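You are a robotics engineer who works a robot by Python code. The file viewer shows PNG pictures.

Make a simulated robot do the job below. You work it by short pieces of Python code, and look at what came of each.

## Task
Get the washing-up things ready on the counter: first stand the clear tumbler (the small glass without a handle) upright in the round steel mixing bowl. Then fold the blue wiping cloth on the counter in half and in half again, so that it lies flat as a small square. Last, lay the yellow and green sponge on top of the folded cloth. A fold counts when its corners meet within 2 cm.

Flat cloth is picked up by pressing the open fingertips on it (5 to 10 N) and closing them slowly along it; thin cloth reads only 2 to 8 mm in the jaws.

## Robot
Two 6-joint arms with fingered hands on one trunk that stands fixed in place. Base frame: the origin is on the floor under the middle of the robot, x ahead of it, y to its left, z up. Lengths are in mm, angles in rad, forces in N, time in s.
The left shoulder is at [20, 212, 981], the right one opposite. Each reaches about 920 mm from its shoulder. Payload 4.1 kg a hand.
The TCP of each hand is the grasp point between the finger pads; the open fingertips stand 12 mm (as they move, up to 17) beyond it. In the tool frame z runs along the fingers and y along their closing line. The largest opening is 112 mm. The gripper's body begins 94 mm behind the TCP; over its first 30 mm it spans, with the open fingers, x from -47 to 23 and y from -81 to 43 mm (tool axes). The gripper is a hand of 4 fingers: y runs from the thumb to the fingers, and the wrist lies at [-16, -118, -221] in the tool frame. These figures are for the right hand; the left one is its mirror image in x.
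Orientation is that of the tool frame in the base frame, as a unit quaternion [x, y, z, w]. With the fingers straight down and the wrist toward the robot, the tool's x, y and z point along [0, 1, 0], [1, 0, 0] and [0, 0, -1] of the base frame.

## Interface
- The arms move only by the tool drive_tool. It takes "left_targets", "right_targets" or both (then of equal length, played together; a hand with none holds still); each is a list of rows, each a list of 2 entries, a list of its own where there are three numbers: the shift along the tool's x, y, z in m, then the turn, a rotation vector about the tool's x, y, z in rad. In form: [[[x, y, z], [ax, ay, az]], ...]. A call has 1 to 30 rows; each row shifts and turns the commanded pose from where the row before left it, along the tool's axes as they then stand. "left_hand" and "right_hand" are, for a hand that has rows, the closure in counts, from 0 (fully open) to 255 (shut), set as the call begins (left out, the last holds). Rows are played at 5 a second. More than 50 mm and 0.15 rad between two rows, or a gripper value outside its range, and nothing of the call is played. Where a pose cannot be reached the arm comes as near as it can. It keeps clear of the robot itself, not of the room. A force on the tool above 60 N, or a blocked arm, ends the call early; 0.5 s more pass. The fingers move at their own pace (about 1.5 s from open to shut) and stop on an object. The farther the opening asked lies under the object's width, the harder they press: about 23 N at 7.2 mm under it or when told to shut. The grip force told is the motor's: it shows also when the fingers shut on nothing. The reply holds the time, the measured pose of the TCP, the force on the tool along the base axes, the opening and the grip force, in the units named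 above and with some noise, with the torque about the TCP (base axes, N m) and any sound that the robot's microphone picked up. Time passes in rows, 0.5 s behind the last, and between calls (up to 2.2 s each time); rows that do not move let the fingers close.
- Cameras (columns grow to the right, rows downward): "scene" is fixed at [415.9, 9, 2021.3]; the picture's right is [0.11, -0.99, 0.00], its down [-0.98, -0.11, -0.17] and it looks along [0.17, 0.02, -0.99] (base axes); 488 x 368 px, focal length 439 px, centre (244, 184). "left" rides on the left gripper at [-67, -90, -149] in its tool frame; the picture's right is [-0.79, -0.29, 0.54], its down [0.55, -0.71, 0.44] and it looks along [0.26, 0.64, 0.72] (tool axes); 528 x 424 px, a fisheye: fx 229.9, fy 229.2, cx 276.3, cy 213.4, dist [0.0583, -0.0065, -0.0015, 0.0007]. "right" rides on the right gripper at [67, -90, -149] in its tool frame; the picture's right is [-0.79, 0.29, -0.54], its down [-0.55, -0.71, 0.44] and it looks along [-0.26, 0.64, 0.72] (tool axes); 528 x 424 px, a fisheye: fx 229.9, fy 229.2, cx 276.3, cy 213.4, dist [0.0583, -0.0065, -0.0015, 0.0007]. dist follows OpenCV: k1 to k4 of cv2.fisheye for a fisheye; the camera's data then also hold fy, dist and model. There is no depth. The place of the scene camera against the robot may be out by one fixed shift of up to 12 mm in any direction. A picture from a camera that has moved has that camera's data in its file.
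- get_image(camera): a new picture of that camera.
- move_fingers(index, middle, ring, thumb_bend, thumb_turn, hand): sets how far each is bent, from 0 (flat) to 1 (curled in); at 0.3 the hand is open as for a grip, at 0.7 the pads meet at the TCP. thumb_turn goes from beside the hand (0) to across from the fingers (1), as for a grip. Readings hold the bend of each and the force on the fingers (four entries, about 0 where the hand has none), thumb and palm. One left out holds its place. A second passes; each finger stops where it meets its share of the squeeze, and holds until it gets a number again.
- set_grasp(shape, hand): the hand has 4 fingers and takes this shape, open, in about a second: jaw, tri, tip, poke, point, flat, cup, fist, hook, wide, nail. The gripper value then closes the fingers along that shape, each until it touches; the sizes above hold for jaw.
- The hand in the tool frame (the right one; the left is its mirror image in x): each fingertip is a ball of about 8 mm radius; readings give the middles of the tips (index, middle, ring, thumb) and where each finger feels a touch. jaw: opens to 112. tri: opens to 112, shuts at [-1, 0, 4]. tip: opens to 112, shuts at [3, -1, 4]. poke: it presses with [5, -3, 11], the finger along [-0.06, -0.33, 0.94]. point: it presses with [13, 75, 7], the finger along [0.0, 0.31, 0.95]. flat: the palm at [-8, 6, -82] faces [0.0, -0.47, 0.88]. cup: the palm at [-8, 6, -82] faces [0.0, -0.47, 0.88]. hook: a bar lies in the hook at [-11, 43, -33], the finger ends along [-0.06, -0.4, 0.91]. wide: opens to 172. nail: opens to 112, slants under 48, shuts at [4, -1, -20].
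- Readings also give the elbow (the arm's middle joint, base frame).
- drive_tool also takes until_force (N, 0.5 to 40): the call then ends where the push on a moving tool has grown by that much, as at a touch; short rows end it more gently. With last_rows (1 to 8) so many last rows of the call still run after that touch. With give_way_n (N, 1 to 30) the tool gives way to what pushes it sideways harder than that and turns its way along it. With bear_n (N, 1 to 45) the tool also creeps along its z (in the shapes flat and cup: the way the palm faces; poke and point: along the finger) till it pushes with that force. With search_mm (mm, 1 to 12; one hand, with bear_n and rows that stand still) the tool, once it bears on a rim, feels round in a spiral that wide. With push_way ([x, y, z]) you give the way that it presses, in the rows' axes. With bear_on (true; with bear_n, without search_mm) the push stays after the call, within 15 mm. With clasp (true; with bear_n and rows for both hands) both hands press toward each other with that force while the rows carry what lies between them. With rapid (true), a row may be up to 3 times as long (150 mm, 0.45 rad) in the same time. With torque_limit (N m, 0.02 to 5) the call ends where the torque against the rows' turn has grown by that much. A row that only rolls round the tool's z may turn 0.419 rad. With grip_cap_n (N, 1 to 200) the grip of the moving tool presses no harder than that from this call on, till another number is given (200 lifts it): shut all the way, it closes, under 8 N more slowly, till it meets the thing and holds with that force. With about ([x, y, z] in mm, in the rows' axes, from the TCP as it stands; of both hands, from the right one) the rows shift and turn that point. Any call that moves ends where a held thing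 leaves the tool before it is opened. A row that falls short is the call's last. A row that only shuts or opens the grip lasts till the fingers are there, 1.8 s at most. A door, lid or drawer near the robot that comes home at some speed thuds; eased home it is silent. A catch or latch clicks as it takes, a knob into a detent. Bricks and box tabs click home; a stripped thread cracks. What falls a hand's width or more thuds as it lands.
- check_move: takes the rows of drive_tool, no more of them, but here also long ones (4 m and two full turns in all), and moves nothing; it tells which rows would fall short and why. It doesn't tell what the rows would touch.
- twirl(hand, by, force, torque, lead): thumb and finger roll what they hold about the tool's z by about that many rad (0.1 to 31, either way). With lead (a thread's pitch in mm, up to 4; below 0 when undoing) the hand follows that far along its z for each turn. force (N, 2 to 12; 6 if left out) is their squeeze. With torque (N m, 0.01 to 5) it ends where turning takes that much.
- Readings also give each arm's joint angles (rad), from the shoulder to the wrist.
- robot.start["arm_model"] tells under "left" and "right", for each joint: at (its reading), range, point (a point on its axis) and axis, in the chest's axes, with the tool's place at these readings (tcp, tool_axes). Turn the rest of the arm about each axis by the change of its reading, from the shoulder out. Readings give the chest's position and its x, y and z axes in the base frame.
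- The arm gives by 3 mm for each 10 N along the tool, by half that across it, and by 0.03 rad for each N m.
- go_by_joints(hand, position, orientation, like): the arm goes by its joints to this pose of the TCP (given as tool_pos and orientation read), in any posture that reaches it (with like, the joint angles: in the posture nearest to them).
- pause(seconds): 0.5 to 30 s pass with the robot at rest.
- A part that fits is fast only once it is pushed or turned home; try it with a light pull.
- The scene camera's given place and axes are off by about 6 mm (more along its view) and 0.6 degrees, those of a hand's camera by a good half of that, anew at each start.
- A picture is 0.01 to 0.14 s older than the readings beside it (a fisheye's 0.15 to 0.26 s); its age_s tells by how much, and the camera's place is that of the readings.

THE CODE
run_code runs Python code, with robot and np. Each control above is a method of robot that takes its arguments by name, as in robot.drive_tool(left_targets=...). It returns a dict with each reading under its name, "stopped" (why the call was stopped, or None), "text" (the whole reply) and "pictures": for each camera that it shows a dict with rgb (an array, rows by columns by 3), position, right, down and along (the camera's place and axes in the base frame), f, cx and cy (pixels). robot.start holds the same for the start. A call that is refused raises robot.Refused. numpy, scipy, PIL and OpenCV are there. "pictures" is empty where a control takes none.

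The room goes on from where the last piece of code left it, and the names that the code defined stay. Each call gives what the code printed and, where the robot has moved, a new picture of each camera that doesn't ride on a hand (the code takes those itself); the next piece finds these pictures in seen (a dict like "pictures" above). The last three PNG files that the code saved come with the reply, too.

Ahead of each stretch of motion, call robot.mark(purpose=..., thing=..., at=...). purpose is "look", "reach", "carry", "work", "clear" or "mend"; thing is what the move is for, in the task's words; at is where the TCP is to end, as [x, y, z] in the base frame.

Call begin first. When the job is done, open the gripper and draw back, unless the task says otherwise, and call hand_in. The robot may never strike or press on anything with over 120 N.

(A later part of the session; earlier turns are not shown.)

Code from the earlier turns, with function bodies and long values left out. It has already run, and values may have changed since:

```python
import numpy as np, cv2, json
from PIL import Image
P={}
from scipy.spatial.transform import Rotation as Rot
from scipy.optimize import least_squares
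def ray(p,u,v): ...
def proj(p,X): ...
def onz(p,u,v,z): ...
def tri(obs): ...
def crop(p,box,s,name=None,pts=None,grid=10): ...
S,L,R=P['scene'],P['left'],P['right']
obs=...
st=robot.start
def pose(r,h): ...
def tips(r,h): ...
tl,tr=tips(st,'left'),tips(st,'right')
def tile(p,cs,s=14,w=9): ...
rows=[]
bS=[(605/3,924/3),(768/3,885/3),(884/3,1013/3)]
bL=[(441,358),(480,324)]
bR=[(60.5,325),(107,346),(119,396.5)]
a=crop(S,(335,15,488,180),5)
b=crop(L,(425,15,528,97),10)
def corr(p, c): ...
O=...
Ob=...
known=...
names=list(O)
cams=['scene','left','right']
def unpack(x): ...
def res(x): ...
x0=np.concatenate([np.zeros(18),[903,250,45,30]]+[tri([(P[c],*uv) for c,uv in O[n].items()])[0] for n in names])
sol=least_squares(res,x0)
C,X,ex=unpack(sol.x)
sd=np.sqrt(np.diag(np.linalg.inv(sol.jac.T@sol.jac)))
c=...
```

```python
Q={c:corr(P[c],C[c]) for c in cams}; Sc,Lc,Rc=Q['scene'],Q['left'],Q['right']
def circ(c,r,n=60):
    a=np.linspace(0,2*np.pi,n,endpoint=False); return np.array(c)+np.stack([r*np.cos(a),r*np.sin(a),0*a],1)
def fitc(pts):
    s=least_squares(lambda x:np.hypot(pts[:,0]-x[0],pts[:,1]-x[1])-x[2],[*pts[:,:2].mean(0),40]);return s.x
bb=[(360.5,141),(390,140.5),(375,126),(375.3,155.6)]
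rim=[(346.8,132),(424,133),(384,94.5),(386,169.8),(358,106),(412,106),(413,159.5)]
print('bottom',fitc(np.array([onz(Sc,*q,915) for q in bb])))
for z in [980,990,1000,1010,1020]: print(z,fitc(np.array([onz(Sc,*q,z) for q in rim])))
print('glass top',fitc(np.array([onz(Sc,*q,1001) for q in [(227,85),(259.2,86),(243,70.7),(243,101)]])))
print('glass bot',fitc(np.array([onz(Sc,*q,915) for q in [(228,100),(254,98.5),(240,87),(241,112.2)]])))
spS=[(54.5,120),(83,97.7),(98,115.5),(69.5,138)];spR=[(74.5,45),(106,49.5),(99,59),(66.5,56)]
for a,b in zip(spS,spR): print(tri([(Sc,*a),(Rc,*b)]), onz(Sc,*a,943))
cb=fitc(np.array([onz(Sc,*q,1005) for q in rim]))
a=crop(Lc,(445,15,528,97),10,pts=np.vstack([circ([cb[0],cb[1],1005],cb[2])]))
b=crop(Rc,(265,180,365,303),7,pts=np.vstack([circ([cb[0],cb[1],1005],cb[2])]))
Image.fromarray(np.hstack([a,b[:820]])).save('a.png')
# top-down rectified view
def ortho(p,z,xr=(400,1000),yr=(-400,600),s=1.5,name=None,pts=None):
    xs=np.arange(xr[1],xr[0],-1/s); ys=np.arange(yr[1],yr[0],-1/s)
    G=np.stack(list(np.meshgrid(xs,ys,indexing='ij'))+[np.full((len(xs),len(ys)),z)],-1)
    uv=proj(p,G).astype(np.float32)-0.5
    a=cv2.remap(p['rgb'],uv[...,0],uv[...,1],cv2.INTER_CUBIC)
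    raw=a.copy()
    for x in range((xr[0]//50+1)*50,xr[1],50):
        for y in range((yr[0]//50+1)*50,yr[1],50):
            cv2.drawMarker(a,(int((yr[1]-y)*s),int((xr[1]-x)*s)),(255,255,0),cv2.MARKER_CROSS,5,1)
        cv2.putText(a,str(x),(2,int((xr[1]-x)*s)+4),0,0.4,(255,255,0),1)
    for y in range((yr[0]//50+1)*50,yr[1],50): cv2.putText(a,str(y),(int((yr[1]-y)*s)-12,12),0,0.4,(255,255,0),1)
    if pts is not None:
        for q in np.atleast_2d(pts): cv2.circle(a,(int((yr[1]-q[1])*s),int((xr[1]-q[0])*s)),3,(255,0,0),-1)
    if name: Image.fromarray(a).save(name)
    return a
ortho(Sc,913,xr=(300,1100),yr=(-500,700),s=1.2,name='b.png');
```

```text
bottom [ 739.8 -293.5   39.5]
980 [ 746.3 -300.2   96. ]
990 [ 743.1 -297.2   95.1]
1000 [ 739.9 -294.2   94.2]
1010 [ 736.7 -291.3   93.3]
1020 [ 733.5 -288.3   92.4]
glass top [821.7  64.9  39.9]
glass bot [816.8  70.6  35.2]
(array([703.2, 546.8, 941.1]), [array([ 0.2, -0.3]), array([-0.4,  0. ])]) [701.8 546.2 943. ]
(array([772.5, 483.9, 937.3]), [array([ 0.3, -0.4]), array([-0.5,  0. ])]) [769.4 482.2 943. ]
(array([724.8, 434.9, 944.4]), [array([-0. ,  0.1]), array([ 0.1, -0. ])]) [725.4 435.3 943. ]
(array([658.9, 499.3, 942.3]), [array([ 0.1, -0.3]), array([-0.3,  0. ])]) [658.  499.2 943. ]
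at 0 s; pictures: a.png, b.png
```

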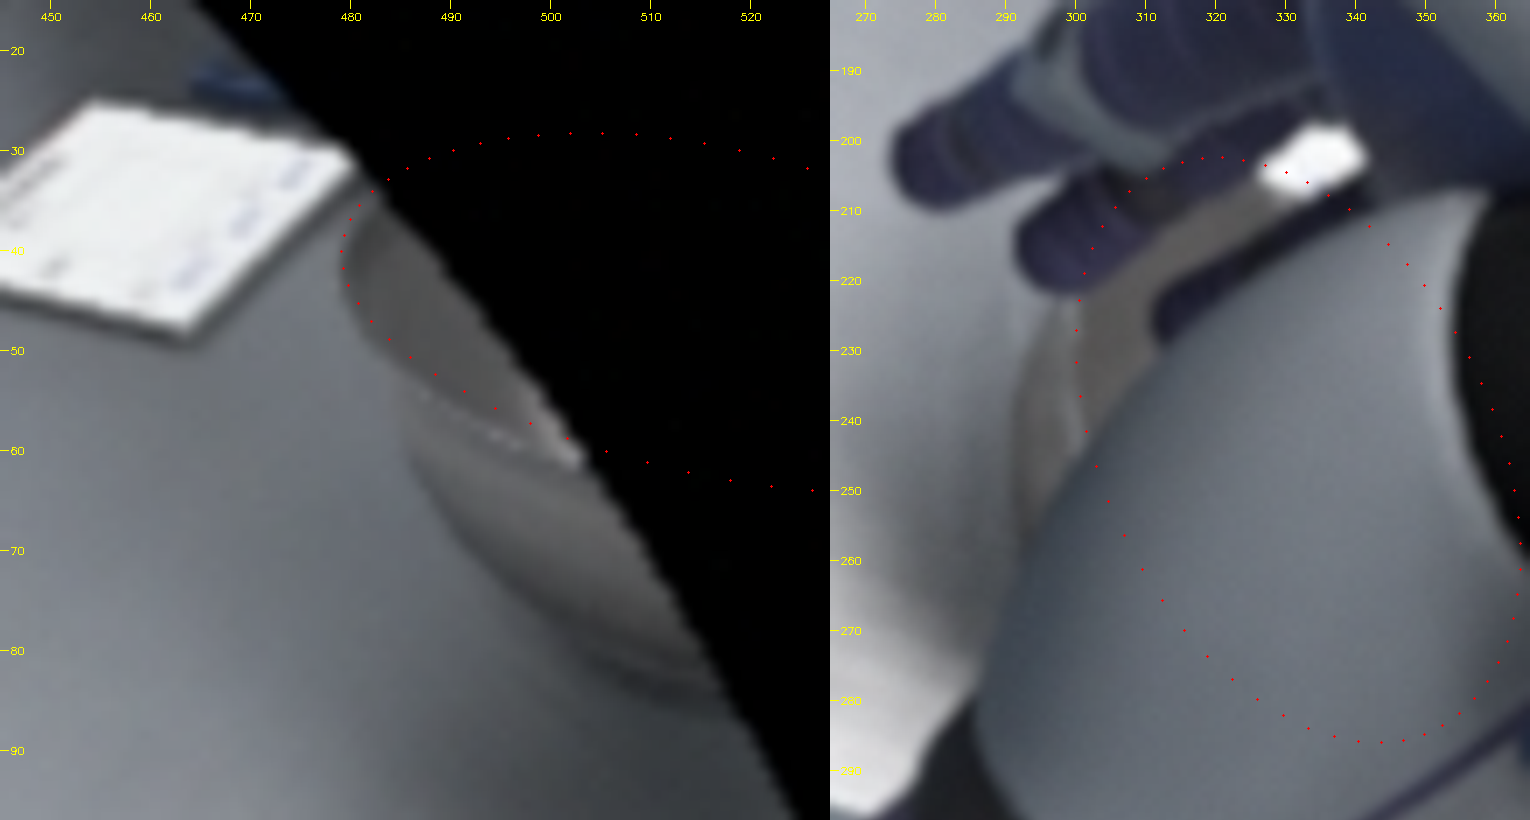

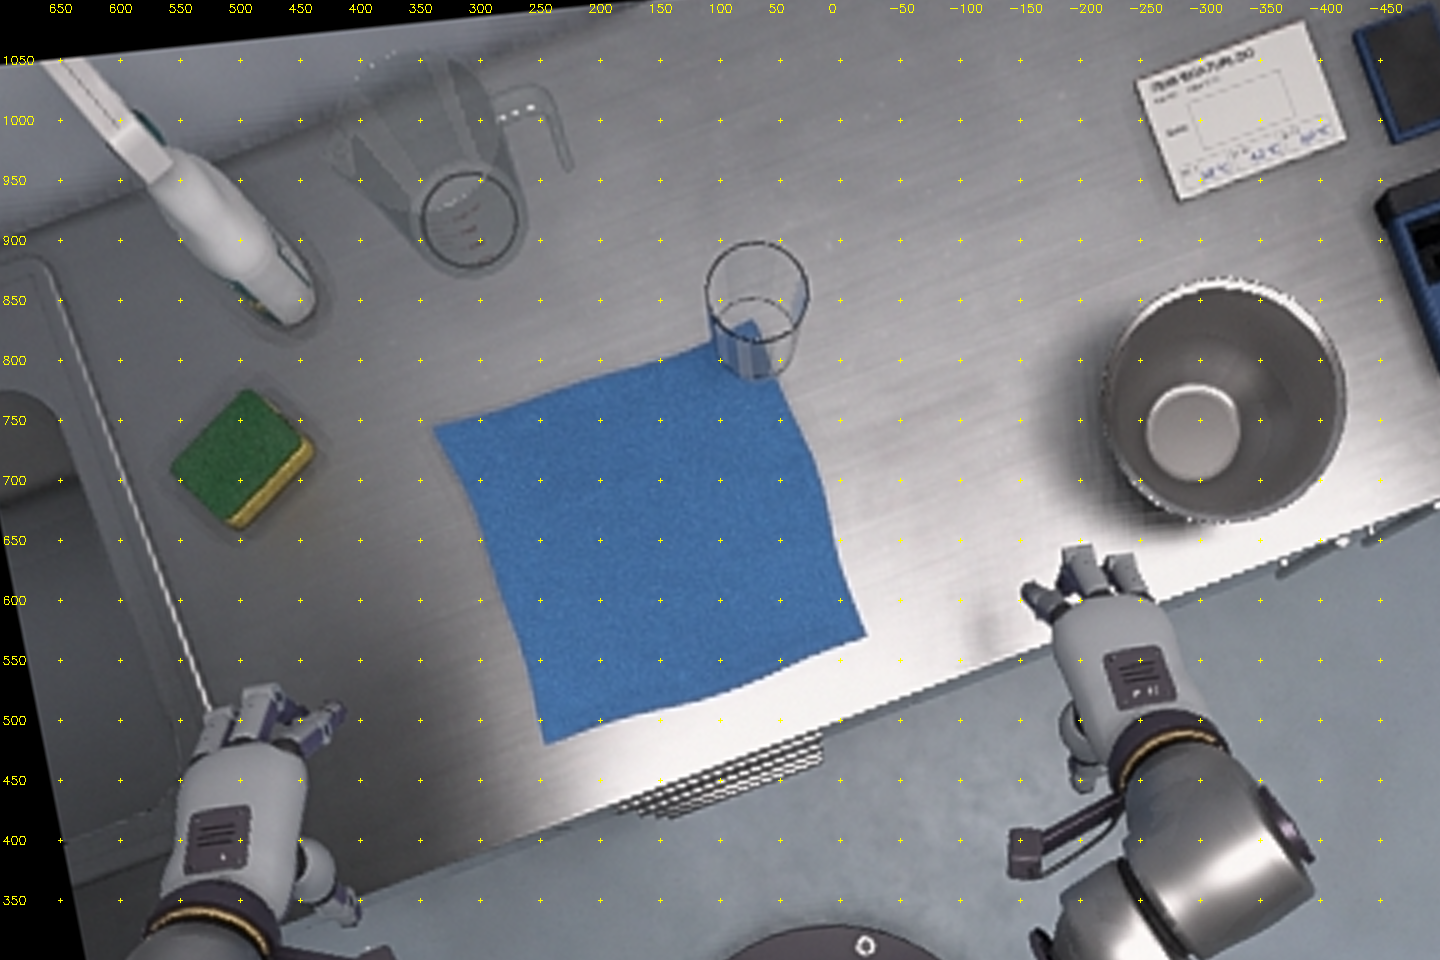

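```python
AM=st['arm_model']; CH=np.array([0,0.3,980.7])
def fk(h,q,pts=False):
    m=AM[h]; Rm=np.eye(3); t=np.zeros(3); J=[]
    for i in range(7):
        a=np.array(m['axis'][i]); p=np.array(m['point'][i]); J.append(Rm@p+t+CH)
        if np.linalg.norm(a)<.5: continue
        Ri=Rot.from_rotvec(a/np.linalg.norm(a)*(q[i]-m['at'][i])).as_matrix()
        t=t+Rm@(p-Ri@p); Rm=Rm@Ri
    out=(Rm@np.array(m['tcp'])+t+CH, Rm@np.array(m['tool_axes']).T)
    return out+(np.array(J),) if pts else out
IDX=[0,1,3,4,5,6]
def ik(h,p,M,q0):
    rg=np.array(AM[h]['range'])[IDX]
    def f(x):
        q=np.zeros(7);q[IDX]=x;pp,MM=fk(h,q)
        return np.concatenate([pp-p,300*Rot.from_matrix(MM@M.T).as_rotvec()])
    s=least_squares(f,np.clip(np.array(q0)[IDX],rg[:,0]+1e-3,rg[:,1]-1e-3),bounds=(rg[:,0],rg[:,1]),xtol=1e-6,ftol=1e-6)
    q=np.zeros(7);q[IDX]=s.x;return q,np.linalg.norm(s.fun)
D0=np.array([[0,1,0],[1,0,0],[0,0,-1.]]).T
def ori(yaw,pitch=0,roll=0):
    # yaw: heading of tool y; pitch>0: fingers point toward +y(tool) ; roll>0: fingers point toward -x(tool) i.e. right
    return Rot.from_euler('z',yaw,degrees=True).as_matrix()@Rot.from_euler('y',-pitch,degrees=True).as_matrix()@Rot.from_euler('x',-roll,degrees=True).as_matrix()@D0
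np.set_printoptions(precision=2,suppress=True)
print(ori(0,10,0),ori(0,0,10))
for h in ['left','right']:
    print(fk(h,st[h+'_joint angles'])[0])
qR=np.array(st['right_joint angles']);qL=np.array(st['left_joint angles'])
SH={'right':np.array([20,-211.6,980.7]),'left':np.array([20,212.2,980.7])}
for e in [0.035,0.1,0.2,0.3,0.4,0.5,0.6]:
    q=qR.copy();q[3]=e;print(e,np.linalg.norm(fk('right',q,True)[2][5]-SH['right']))
W={'right':np.array([-16,-118,-221.]),'left':np.array([16,-118,-221.])}
g=np.array([820,67,980.])
for pitch in [0,5,10,15,20]:
    for roll in [-55,-50,-45,-40,-35,-30,-20,0,20,30,35,40,45,50]:
        ys=np.arange(-90,120,2); d=[np.linalg.norm(g+ori(y,pitch,roll)@W['right']-SH['right']) for y in ys]
        print((pitch,roll,int(ys[np.argmin(d)]),int(min(d))),end=' ')
    print()
```

```text
[[ 0.    0.98  0.17]
 [ 1.    0.    0.  ]
 [ 0.    0.17 -0.98]] [[ 0.    1.    0.  ]
 [ 0.98  0.   -0.17]
 [-0.17  0.   -0.98]]
[ 418.99  328.77 1181.96]
[ 503.78 -144.74 1154.19]
0.035 657.8916588863027
0.1 660.8515476610195
0.2 664.0721930194476
0.3 665.669790456282
0.4 665.6400821561499
0.5 663.9831472725172
0.6 660.7034018615248
(0, -55, -38, 633) (0, -50, -38, 645) (0, -45, -36, 658) (0, -40, -34, 671) (0, -35, -30, 685) (0, -30, -28, 699) (0, -20, -18, 726) (0, 0, 12, 760) (0, 20, 46, 745) (0, 30, 58, 722) (0, 35, 64, 709) (0, 40, 66, 695) (0, 45, 70, 680) (0, 50, 72, 667) 
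(5, -55, -36, 626) (5, -50, -36, 637) (5, -45, -32, 648) (5, -40, -30, 661) (5, -35, -28, 673) (5, -30, -24, 686) (5, -20, -14, 710) (5, 0, 12, 739) (5, 20, 44, 726) (5, 30, 54, 706) (5, 35, 60, 694) (5, 40, 64, 682) (5, 45, 66, 669) (5, 50, 70, 656) 
(10, -55, -36, 620) (10, -50, -34, 629) (10, -45, -30, 639) (10, -40, -28, 650) (10, -35, -24, 661) (10, -30, -20, 672) (10, -20, -12, 693) (10, 0, 14, 719) (10, 20, 40, 708) (10, 30, 52, 690) (10, 35, 56, 680) (10, 40, 60, 669) (10, 45, 64, 657) (10, 50, 68, 646) 
(15, -55, -34, 613) (15, -50, -32, 621) (15, -45, -28, 630) (15, -40, -26, 640) (15, -35, -22, 649) (15, -30, -18, 659) (15, -20, -10, 677) (15, 0, 14, 699) (15, 20, 38, 689) (15, 30, 50, 674) (15, 35, 54, 665) (15, 40, 58, 656) (15, 45, 62, 646) (15, 50, 66, 636) 
(20, -55, -32, 608) (20, -50, -30, 615) (20, -45, -28, 622) (20, -40, -24, 630) (20, -35, -20, 638) (20, -30, -16, 647) (20, -20, -8, 662) (20, 0, 14, 680) (20, 20, 38, 672) (20, 30, 48, 660) (20, 35, 52, 652) (20, 40, 56, 644) (20, 45, 60, 635) (20, 50, 64, 627)
at 0 s; pictures: none, as the robot has not moved
```

```python
B=np.array([740,-294,912.])
def prof(h): return 40+52*np.sin(np.pi/2*np.clip(h/88,0,1))**0.8
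pts=np.vstack([circ(B+[0,0,h],prof(h)+2,50) for h in [0,15,30,50,70,88]])
a=crop(Lc,(445,15,528,97),10,pts=pts);b=crop(Rc,(265,180,365,303),7,pts=pts)
Image.fromarray(np.hstack([a,b[:820]])).save('a.png')
pr,Mr=pose(st,'right')
def tool_on_x(cam,p,M,u,v,x):
    d=M.T@ray(cam,u,v);o=M.T@(cam['position']-p);return o+d*(x-o[0])/d[0]
print('index joint',tool_on_x(Rc,pr,Mr,297,185,21),'knuckle',tool_on_x(Rc,pr,Mr,338,175,12),'mid joint',tool_on_x(Rc,pr,Mr,310,208,-11))
print('thumb joint',tool_on_x(Rc,pr,Mr,250,319,10),tool_on_x(Rc,pr,Mr,295,302,0))
def seg(a,b,ra,rb,n=8): return [(np.array(a)+(np.array(b)-np.array(a))*t,ra+(rb-ra)*t) for t in np.linspace(0,1,n)]
def handmodel(op):
    s=[]
    for xt,xk,yt,yj in [(11,10,47,54),(-11,-13,47,60),(-32,-37,43,56)]:
        s+=seg((xt,yt+op,3),((xt+xk)/2,yj+op*.6,-32),8,11)+seg(((xt+xk)/2,yj+op*.6,-32),(xk,37,-78),11,14)
    s+=seg((0,-47-op,3),(0,-52-op*.6,-35),9,13)+seg((0,-52-op*.6,-35),(-3,-45,-95),15,24)
    s+=seg((-38,30,-90),(-38,-60,-135),14,14)
    return s
hs=np.linspace(0,88,45); PRF=np.stack([prof(hs)-1,hs],1); PRF=np.vstack([PRF,[[95,88]]])
def clear(M,T,op):
    out=[]
    for c,r in handmodel(op):
        w=T+M@c; rr=np.hypot(w[0],w[1]); d=np.min(np.hypot(PRF[:,0]-rr,PRF[:,1]-w[2]))
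        if w[2]<88 and rr>prof(w[2]): d=-d
        out.append((d-r,c))
    return min(out,key=lambda a:a[0])
tp=np.array([[11,47,4],[-11,47,4],[-32,43,1],[0,-47,3]])
for pitch,roll in [(5,-44),(10,-38),(12,-36),(15,-32),(18,-27),(20,-24),(10,46),(15,40)]:
    M=ori(0,pitch,roll); w=tp@M.T
    for dep in [10]:
        c=(w[3]+ (w[0]+w[1]+w[2])/3)/2
        top=w[:,2].max()
        T=np.array([-c[0],-c[1],91-dep-top])
        ys=np.arange(-90,120,2); d=[np.linalg.norm([820,67,912]+Rot.from_euler('z',y,degrees=True).apply(T)+ori(y,pitch,roll)@W['right']-SH['right']) for y in ys]
        print(pitch,roll,'T',T,'tip h',w[:,2]+T[2],'clear',clear(M,T,0),clear(M,T,8)[0].round(1),'reach',int(min(d)),ys[np.argmin(d)])
```

```text
index joint [ 21.    44.37 -41.94] knuckle [ 12.    32.04 -79.69] mid joint [-11.    62.21 -14.59]
thumb joint [ 10.   -55.86 -19.5 ] [  0.   -43.49 -47.5 ]
5 -44 T [ 0.15  1.75 72.16] tip h [81.   65.78 53.04 65.91] clear (np.float64(0.9217016188773837), array([-36.29,  42.43, -64.86])) 0.3 reach 653 -32
10 -38 T [-0.32  2.36 69.27] tip h [81.   67.66 56.56 58.78] clear (np.float64(8.267733148874441), array([-35.57,  47.86, -51.71])) 6.0 reach 656 -26
12 -36 T [-0.5   2.55 68.07] tip h [81.   68.35 57.82 55.92] clear (np.float64(10.06301549029531), array([ -1.29, -49.  , -60.71])) 7.2 reach 656 -24
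15 -32 T [-0.75  2.93 66.48] tip h [81.   69.74 60.41 51.86] clear (np.float64(8.259922858889567), array([ -1.29, -49.  , -60.71])) 5.9 reach 656 -20
18 -27 T [-0.94  3.39 65.12] tip h [81.   71.5  63.74 48.05] clear (np.float64(6.717079753541245), array([ -1.29, -49.  , -60.71])) 4.2 reach 657 -14
20 -24 T [-1.05  3.65 64.15] tip h [81.   72.59 65.77 45.5 ] clear (np.float64(5.274287143808667), array([ -1.29, -49.  , -60.71])) 2.7 reach 656 -10
10 46 T [ 0.96  5.86 51.55] tip h [49.18 64.77 81.   41.33] clear (np.float64(-7.625392708023009), array([ -2.14, -47.  , -77.86])) -8.4 reach 648 66
15 40 T [ 0.94  6.01 50.74] tip h [53.12 66.78 81.   36.36] clear (np.float64(-7.760734529110255), array([ -2.14, -47.  , -77.86])) -8.7 reach 649 60
at 0 s; pictures: a.png
```

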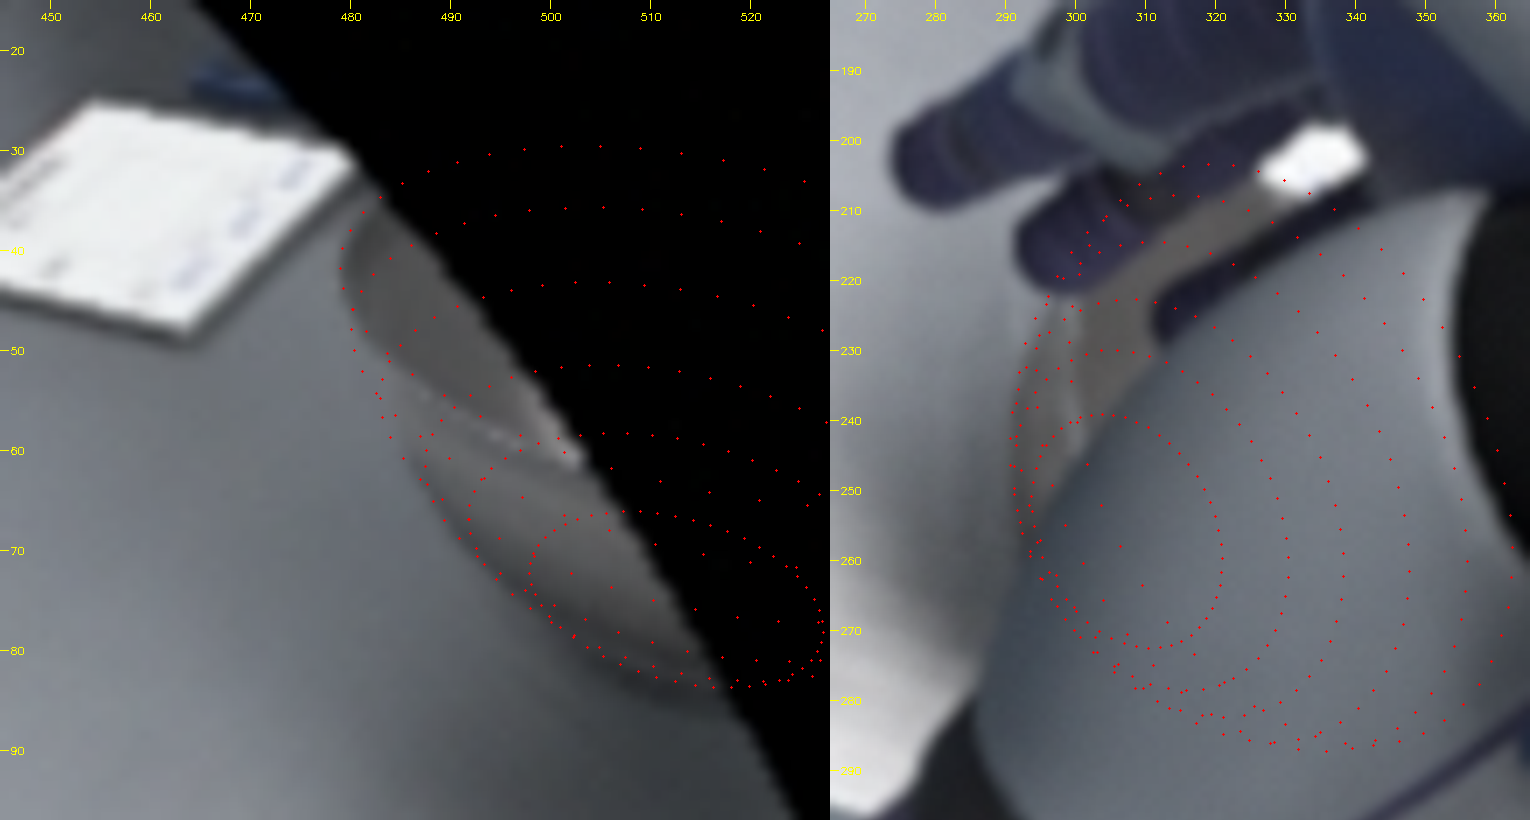

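```python
from scipy.spatial.transform import Slerp
from scipy.interpolate import CubicSpline, PchipInterpolator
CMD={h:pose(st,h) for h in ['left','right']}; LAST=dict(st)
def torows(start,poses):
    p,M=start; rows=[]
    for p2,M2 in poses:
        rows.append([list(map(float,M.T@(p2-p)/1000)),list(map(float,Rot.from_matrix(M.T@M2).as_rotvec()))]); p,M=p2,M2
    return rows
def ease(n,a=1.0):
    t=np.arange(1,n+1)/n; return a*(0.5-0.5*np.cos(np.pi*t))+(1-a)*t
def path(start,wps,n,a=0.7):
    ps=np.array([start[0]]+[np.array(w[0],float) for w in wps]); Ms=Rot.from_matrix([start[1]]+[w[1] for w in wps])
    d=np.linalg.norm(np.diff(ps,axis=0),axis=1); dr=(Ms[:-1].inv()*Ms[1:]).magnitude()
    s=np.concatenate([[0],np.cumsum(np.maximum(np.hypot(d,200*dr),1e-3))]); s/=s[-1]
    f=PchipInterpolator(s,ps); sl=Slerp(s,Ms); t=np.clip(ease(n,a),0,1)
    return [(f(x),sl(x).as_matrix()) for x in t]
def rowmax(rows): return max(np.linalg.norm(r[0]) for r in rows)*1000,max(np.linalg.norm(r[1]) for r in rows)
def show(r,hs=('left','right')):
    print('t',r['t'],'stopped',r['stopped'])
    for h in hs:
        print(h,'pos',r[h+'_tool_pos'],'cmd',CMD[h][0].round(1),'angerr',round(np.degrees(Rot.from_matrix(pose(r,h)[1].T@CMD[h][1]).magnitude()),2),'F',r[h+'_wrist_force'],'T',r[h+'_ft_torque'],'w',r[h+'_gripper_width'],'grip',r[h+'_finger_force'],'ff',r[h+'_finger forces'])
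        print('    tips',r[h+'_fingertips'],'bend',r[h+'_bend'],'q',r[h+'_joint angles'])
    for k in r:
        if k not in st and k!='pictures': print('  ',k,r[k])
def drive(left=None,right=None,check=False,**kw):
    global LAST
    args={}
    for h,ps in (('left',left),('right',right)):
        if ps is not None: args[h+'_targets']=torows(CMD[h],ps); print(h,'rows',len(ps),'max',np.round(rowmax(args[h+'_targets']),3))
    if check: r=robot.check_move(**args); print(r['text']); return r
    r=robot.drive_tool(**args,**kw); LAST=r
    for h,ps in (('left',left),('right',right)):
        if ps is not None: CMD[h]=(np.array(ps[-1][0],float),ps[-1][1])
    show(r,[h for h,ps in (('left',left),('right',right)) if ps is not None])
    return r
def look(c,name=None,s=2):
    p=corr(robot.get_image(camera=c)['pictures'][c],C[c])
    if name:
        im=Image.fromarray(p['rgb']); im.resize((im.width*s,im.height*s),Image.LANCZOS).save(name)
    return p
Mg=ori(-25,11,-37)
G=np.array([820,66.5,981.])+Rot.from_euler('z',-25,degrees=True).apply([-0.4,2.4,0])
eh=np.cross([0,0,1],Mg[:,1]);eh/=np.linalg.norm(eh)
print(Mg,eh,G)
pre=G-55*eh+[0,0,62]
print(ik('right',G,Mg,qR),ik('right',pre,Mg,qR))
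pp=path(CMD['right'],[(pre,Mg)],12)
r=drive(right=pp+[(G,Mg)],check=True)
```

```text
[[ 0.23  0.89  0.39]
 [ 0.77 -0.41  0.48]
 [ 0.59  0.19 -0.78]] [ 0.42  0.91 -0.  ] [820.65  68.84 981.  ]
(array([-0.41,  1.19,  0.  ,  0.86, -1.27,  0.42,  1.85]), np.float64(1.3968095903848226e-12)) (array([-0.39,  0.97,  0.  ,  1.07, -1.26,  0.4 ,  1.84]), np.float64(3.336510767651939e-13))
right rows 13 max [82.88  0.1 ]
every row is in reach
right fingertips at the last pose, as now bent (base frame): [[881.0, 54.0, 998.0], [877.0, 36.0, 985.0], [870.0, 16.0, 974.0], [765.0, 97.0, 969.0]]
at 0 s; pictures: scene
```

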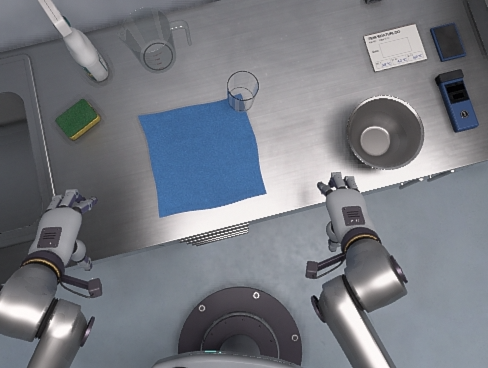

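```python
for pitch,roll in [(8,-38),(10,-35),(10,-33),(12,-32),(10,-30),(12,-28),(8,-33)]:
    M=ori(0,pitch,roll); w=tp@M.T
    c=(w[3]+ (w[0]+w[1]+w[2])/3)/2; T=np.array([-c[0],-c[1],91-10-w[:,2].max()])
    best=[]
    for y in range(-40,0,4):
        q,e=ik('right',[820,66.5,912]+Rot.from_euler('z',y,degrees=True).apply(T),ori(y,pitch,roll),[-0.41,1.19,0,0.86,-1.27,0.42,1.85])
        best.append((round(e,1),-round(q[3],2),y,q.round(2)))
    print(pitch,roll,'T',T,'tip h',w[:,2]+T[2],'clear',clear(M,T,0)[0].round(1),clear(M,T,8)[0].round(1),min(best,key=lambda b:b[:2]))
```

```text
8 -38 T [-0.13  2.36 70.87] tip h [81.   67.59 56.57 61.99] clear 7.7 5.5 (np.float64(0.0), np.float64(-0.75), -32, array([-0.45,  1.24,  0.  ,  0.75, -1.18,  0.55,  1.86]))
10 -35 T [-0.3   2.65 69.85] tip h [81.   68.57 58.44 59.27] clear 10.3 6.8 (np.float64(0.0), np.float64(-0.7), -28, array([-0.45,  1.25,  0.  ,  0.7 , -1.11,  0.55,  1.71]))
10 -33 T [-0.28  2.84 70.24] tip h [81.   69.2  59.72 59.6 ] clear 11.1 7.3 (np.float64(0.0), np.float64(-0.46), -24, array([-0.46,  1.34,  0.  ,  0.46, -0.85,  0.64,  1.36]))
12 -32 T [-0.46  2.93 68.84] tip h [81.   69.6  60.37 56.58] clear 12.0 8.4 (np.float64(0.0), np.float64(-0.66), -24, array([-0.45,  1.27,  0.  ,  0.66, -1.06,  0.55,  1.57]))
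10 -30 T [-0.26  3.12 70.83] tip h [81.   70.17 61.69 60.11] clear 12.0 8.5 (np.float64(5.9), np.float64(-0.42), -24, array([-0.47,  1.35,  0.  ,  0.42, -0.86,  0.69,  1.34]))
12 -28 T [-0.42  3.3  69.63] tip h [81.   70.9  63.01 57.27] clear 13.7 10.3 (np.float64(4.5), np.float64(-0.42), -20, array([-0.47,  1.35,  0.  ,  0.42, -0.84,  0.66,  1.24]))
8 -33 T [-0.09  2.84 71.85] tip h [81.   69.13 59.74 62.82] clear 10.5 6.7 (np.float64(4.7), np.float64(-0.42), -28, array([-0.47,  1.35,  0.  ,  0.42, -0.87,  0.7 ,  1.43]))
at 0 s; pictures: none, as the robot has not moved
```

```python
Mg=ori(-28,10,-36)
G=np.array([820,66.5,981.])+Rot.from_euler('z',-28,degrees=True).apply([-0.3,2.6,0])
eh=np.cross([0,0,1],Mg[:,1]);eh/=np.linalg.norm(eh)
pre=G-50*eh+[0,0,58]
robot.mark(purpose='reach',thing='clear tumbler',at=G.round().tolist())
r=drive(right=path(CMD['right'],[(pre+[-60,-55,55],Rot.from_rotvec(Rot.from_matrix(Mg@CMD['right'][1].T).as_rotvec()*0.8).as_matrix()@CMD['right'][1]),(pre,Mg)],13))
R1=look('right','a.png');L1=look('left')
gp=np.vstack([circ([821,65.5,1001],39,24),circ([817.5,70.5,918],33,24)])
u=proj(R1,[820,67,960]).astype(int)
crop(R1,(u[0]-90,u[1]-80,u[0]+90,u[1]+80),6,'b.png',pts=np.vstack([gp,tips(r,'right')]));
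```

```text
right rows 13 max [38.18  0.1 ]
t 3.1 stopped None
right pos [797.4, 24.7, 1040.5] cmd [ 797.5   24.8 1039. ] angerr 0.25 F [0.2, -0.3, 0.0] T [0.02, 0.02, 0.03] w 111.8 grip 0.1 ff [0.0, 0.1, 0.0, 0.0, 0.1, 0.0]
    tips [[11.8, 62.6, 4.1], [-11.0, 64.8, 3.6], [-33.9, 64.2, 0.1], [-0.7, -63.8, 1.7]] bend [0.3, 0.3, 0.3, 0.3, 0.97] q [-0.422, 1.005, 0.0, 1.019, -1.227, 0.483, 1.834]
   right joints allow a turn about the tool's z of [0.175, -0.349]
at 3 s; pictures: scene, a.png, b.png
```

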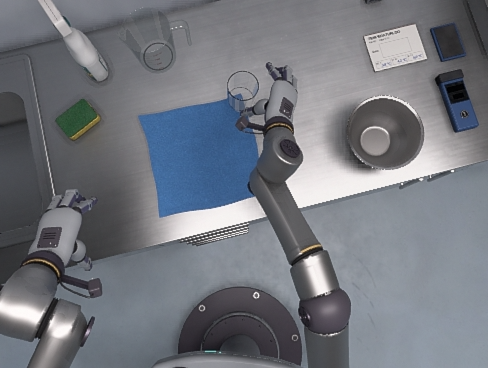

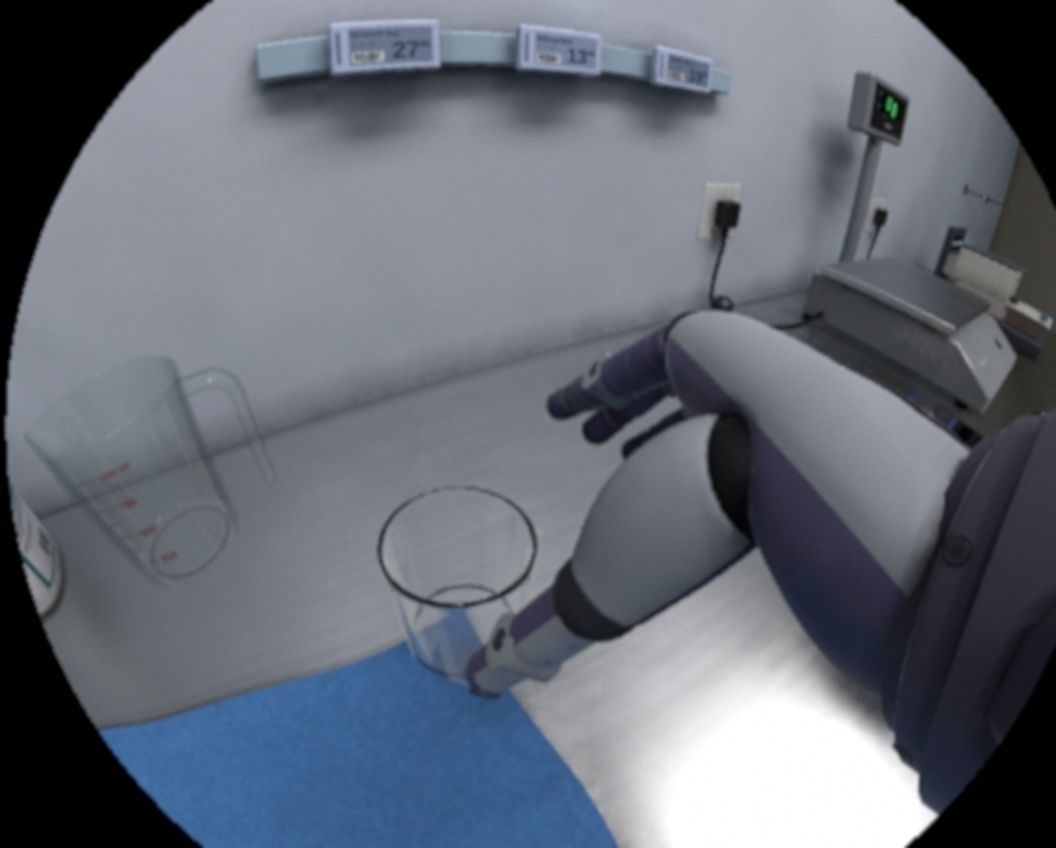

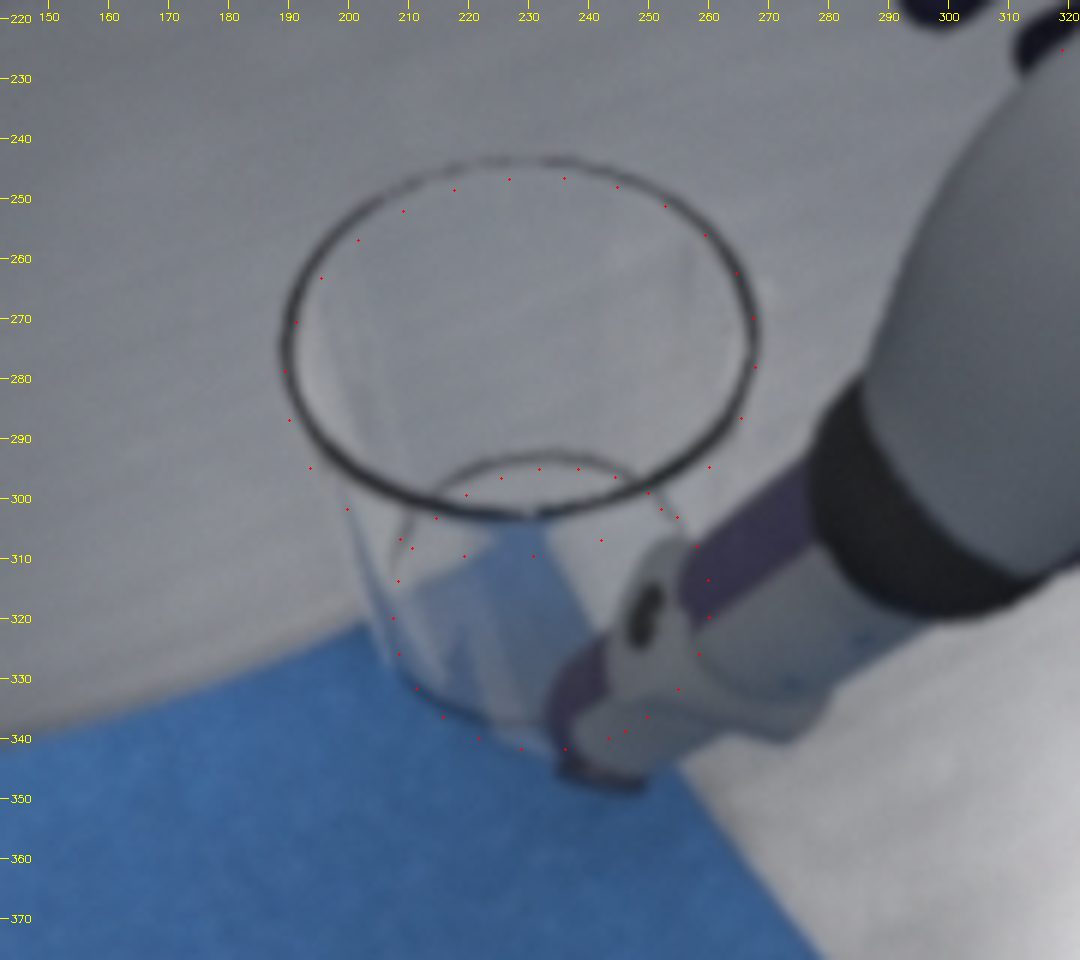

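```python
def rimpts(p,c,n,rad,N=40,w=7):
    g=cv2.GaussianBlur(p['rgb'].astype(np.float32).mean(2),(0,0),0.6)
    M=Rot.align_vectors([n],[[0,0,1]])[0]; pts=proj(p,c+M.apply(circ([0,0,0],rad,N))); c2=pts.mean(0); out=[]
    for q in pts:
        d=(q-c2)/np.linalg.norm(q-c2); t=np.arange(-w,w,0.1); xy=(q+t[:,None]*d-0.5).astype(np.float32)
        v=cv2.remap(g,xy[:,:1],xy[:,1:],cv2.INTER_CUBIC).ravel(); i=v.argmin()
        if 5<i<len(t)-6 and min(v[:i].max(),v[i:].max())-v[i]>10: out.append(q+t[i]*d)
    return np.array(out)
c0=np.array([822,65.5,1002.]);V=[(R1,8),(Sc,2.5),(Lc,3),(Rc,3)]
RP=[(p,rimpts(p,c0,[0,0,1],38.5,w=w)) for p,w in V];print([len(a[1]) for a in RP])
def f(x):
    M=Rot.from_rotvec([x[4],x[5],0]); cc=x[:3]+M.apply(circ([0,0,0],x[3],720)); r=[]
    for p,q in RP:
        u=proj(p,cc); r+=list(np.linalg.norm(q[:,None]-u[None],axis=2).min(1))
    return np.array(r)
s=least_squares(f,[*c0,38.5,0.01,0.01],loss='soft_l1',f_scale=0.5,diff_step=None,x_scale=[1,1,1,1,.02,.02]);print(s.x,np.degrees(s.x[4:]),np.median(s.fun))
print(tri([(R1,232.5,315.5),(Sc,240.6,99),(Lc,391.3,108.4),(Rc,212.7,135.3)]))
for h,p in (('R1',R1),): print(onz(p,231,298,913))
```

```text
[39, 40, 20, 26]
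[ 823.95   64.76 1003.16   38.16    0.08    0.02] [4.66 1.  ] 0.5303468474600928
(array([817.39,  71.32, 919.64]), [array([0.4, 1.3]), array([ 0.1, -0.3]), array([-0.1,  0.2]), array([ 0.3, -0.4])])
[849.47  72.32 913.  ]
at 3 s; pictures: none, as the robot has not moved
```

```python
gax=np.array([0.055,-0.078,1]);gax/=np.linalg.norm(gax); grim=np.array([824,64.8,1003.])
Mg=ori(-29,7,-40)
G=np.array([822.6,66.7,980.5])+Rot.from_euler('z',-29,degrees=True).apply([-0.3,2.3,0])
print(ik('right',G,Mg,r['right_joint angles']))
w=G+tp@Mg.T; print('tips below rim',(grim-w)@gax)
robot.mark(purpose='reach',thing='clear tumbler',at=G.round().tolist())
r=drive(right=path(CMD['right'],[(G,Mg)],6,a=1.0))
R2=look('right','a.png')
if r['stopped'] is None and np.linalg.norm(r['right_wrist_force'])<2:
    r=drive(right=[CMD['right']]*2,right_hand=255,grip_cap_n=15)
    print(r['text'])
R3=look('right','b.png');L3=look('left')
u=proj(L3,[820,67,960]).astype(int);crop(L3,(u[0]-60,u[1]-60,u[0]+60,u[1]+50),8,'c.png');
```

```text
(array([-0.43,  1.23,  0.  ,  0.77, -1.12,  0.47,  1.81]), np.float64(5.885061194435975e-12))
tips below rim [ 9.59 22.72 33.75 34.76]
right rows 6 max [19.43  0.02]
t 4.7 stopped None
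right pos [824.0, 69.7, 981.7] cmd [823.5  68.9 980.5] angerr 0.34 F [0.2, 0.3, 0.0] T [0.03, 0.0, -0.01] w 111.8 grip 0.1 ff [0.1, 0.0, 0.0, 0.0, 0.0, 0.0]
    tips [[11.8, 62.6, 4.1], [-11.0, 64.8, 3.6], [-33.9, 64.2, 0.1], [-0.7, -63.8, 1.7]] bend [0.3, 0.3, 0.3, 0.3, 0.97] q [-0.431, 1.229, 0.0, 0.754, -1.107, 0.478, 1.798]
   right joints allow a turn about the tool's z of [0.0, -0.175]
right rows 2 max [0. 0.]
t 6.6 stopped None
right pos [824.1, 69.8, 982.1] cmd [823.5  68.9 980.5] angerr 0.15 F [-0.5, -0.2, -0.8] T [0.01, 0.01, 0.02] w 75.9 grip 15.0 ff [0.8, 1.0, 0.1, 0.0, 1.9, 0.0]
    tips [[10.4, 47.7, 4.9], [-10.4, 40.8, 4.0], [-32.3, 38.3, 0.2], [-0.2, -48.2, 3.2]] bend [0.42, 0.46, 0.48, 0.42, 0.99] q [-0.431, 1.229, 0.0, 0.754, -1.11, 0.478, 1.799]
   left_mean force [-0.13, 0.08, 0.07]
   right_mean force [-0.21, 0.1, -0.14]
   right_touch [[10.0, 40.8, -11.7], [-10.3, 35.4, 2.6], None, [-0.4, -41.4, 3.3]]
   right joints allow a turn about the tool's z of [0.0, -0.175]
t: 6.6
left_tool_pos: [418.4, 328.0, 1181.5]
left_orientation: [0.646, 0.763, 0.0, 0.0]
left_wrist_force: [0.1, 0.4, -0.4]
left_mean force: [-0.13, 0.08, 0.07]
left_ft_torque: [0.0, -0.02, 0.0]
left_gripper_width: 111.6
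left_finger_force: 0.1
left_shape: jaw
left_bend: [0.3, 0.3, 0.3, 0.3, 0.97]
left_finger forces: [0.1, 0.1, 0.1, 0.1, 0.0, 0.0]
left_fingertips: [[-11.2, 63.5, 3.1], [10.5, 63.7, 3.3], [33.8, 63.6, 0.1], [-0.4, -63.7, 2.2]]
left_joint angles: [-0.314, -0.113, 0.0, 1.728, -0.654, 1.068, 0.552]
left_elbow: [16.9, 341.5, 1327.2]
right_tool_pos: [824.1, 69.8, 982.1]
right_orientation: [0.798, 0.493, 0.324, -0.124]
right_wrist_force: [-0.5, -0.2, -0.8]
right_mean force: [-0.21, 0.1, -0.14]
right_ft_torque: [0.01, 0.01, 0.02]
right_gripper_width: 75.9
right_finger_force: 15.0
right_shape: jaw
right_bend: [0.42, 0.46, 0.48, 0.42, 0.99]
right_finger forces: [0.8, 1.0, 0.1, 0.0, 1.9, 0.0]
right_fingertips: [[10.4, 47.7, 4.9], [-10.4, 40.8, 4.0], [-32.3, 38.3, 0.2], [-0.2, -48.2, 3.2]]
right_touch: [[10.0, 40.8, -11.7], [-10.3, 35.4, 2.6], -, [-0.4, -41.4, 3.3]]
right_joint angles: [-0.431, 1.229, 0.0, 0.754, -1.11, 0.478, 1.799]
right_elbow: [349.8, -101.7, 1117.5]
right joints allow a turn about the tool's z of: [0.0, -0.175]
chest position: [-0.0, 0.3, 980.7]
chest axes: [[1.0, 0.0, 0.0], [0.0, 1.0, 0.0], [0.0, 0.0, 1.0]]
at 7 s; pictures: scene, a.png, b.png, c.png
```

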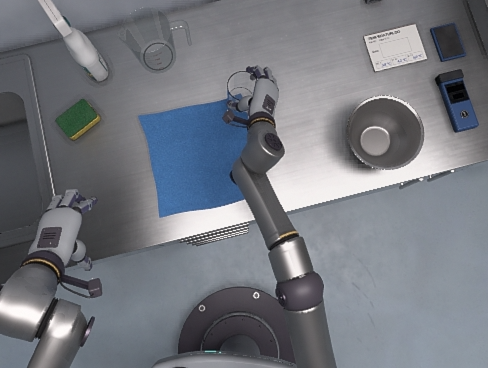

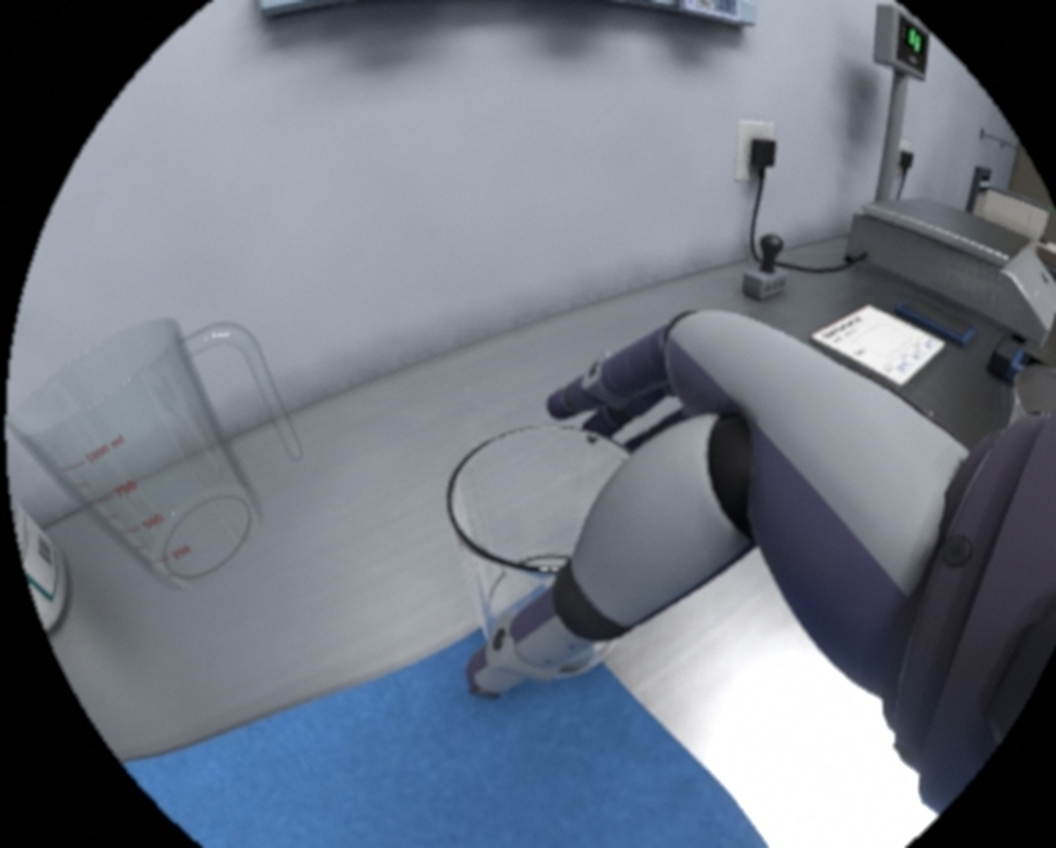

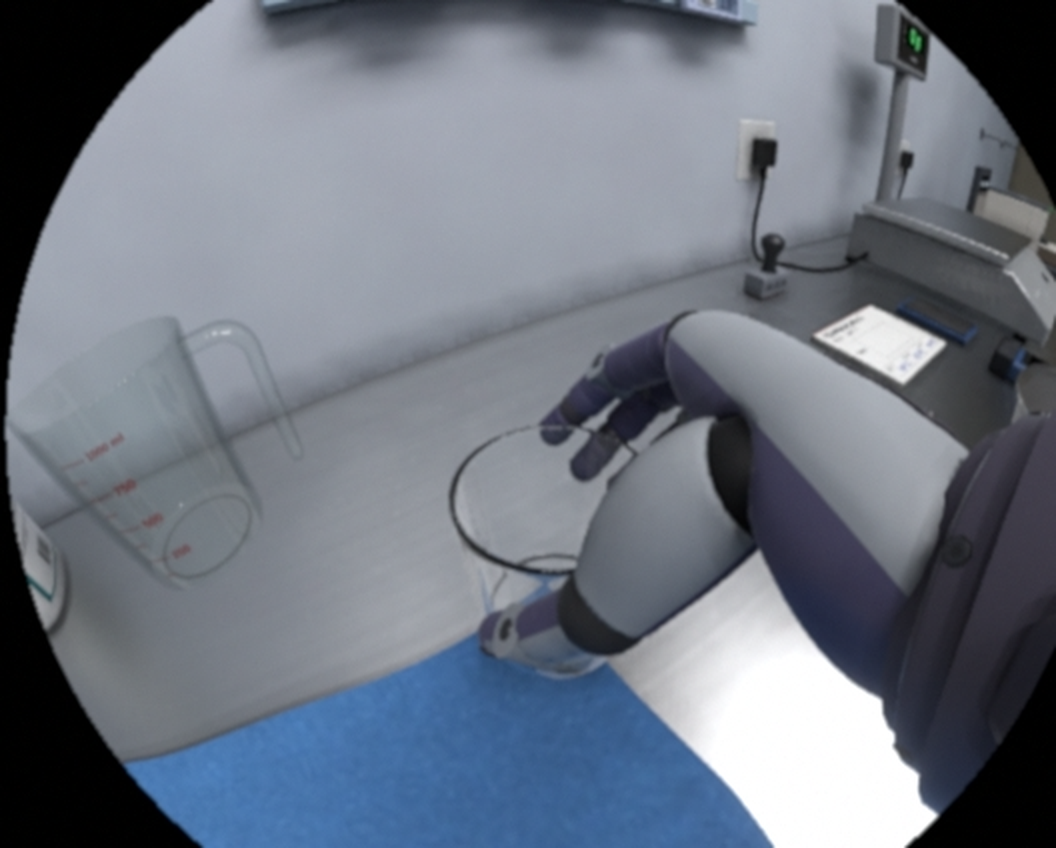

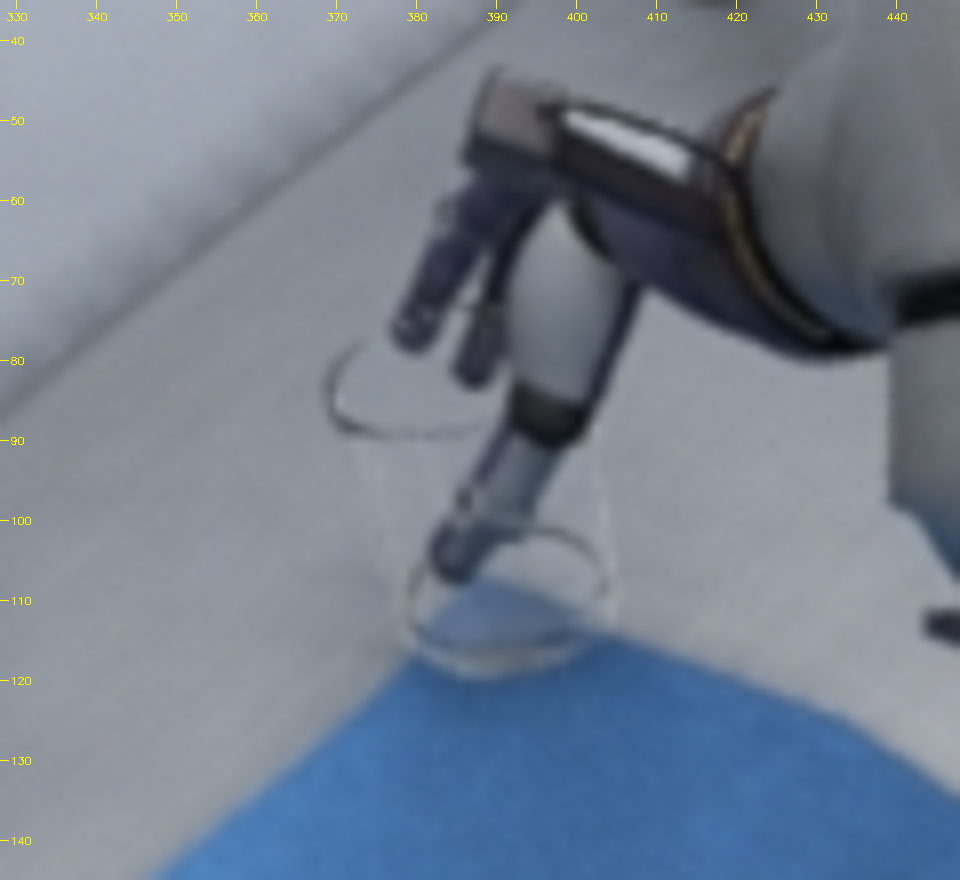

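```python
r=robot.pause(seconds=0.5); show(r,['right'])
R3=look('right')
crop(R3,(200,170,360,360),5,'a.png',pts=np.vstack([grim+Rot.align_vectors([gax],[[0,0,1]])[0].apply(circ([0,0,0],38.2,30)),tips(r,'right')]));
```

```text
t 7.1 stopped None
right pos [823.9, 69.8, 982.0] cmd [823.5  68.9 980.5] angerr 0.15 F [0.4, 1.0, 0.9] T [0.0, 0.01, 0.03] w 71.5 grip 15.3 ff [8.9, 5.4, 0.0, 0.0, 13.9, 0.0]
    tips [[9.7, 45.3, 3.6], [-10.2, 39.6, 3.9], [-31.6, 37.8, 1.1], [-0.4, -45.0, 3.1]] bend [0.44, 0.47, 0.49, 0.44, 0.99] q [-0.431, 1.229, 0.0, 0.754, -1.108, 0.478, 1.798]
   left_mean force [0.14, 0.06, 0.44]
   right_mean force [-0.1, -0.59, 0.31]
   right_touch [[9.0, 41.2, -11.6], [-9.7, 34.8, 3.2], None, [-0.6, -39.4, 3.9]]
at 7 s; pictures: scene, a.png
```

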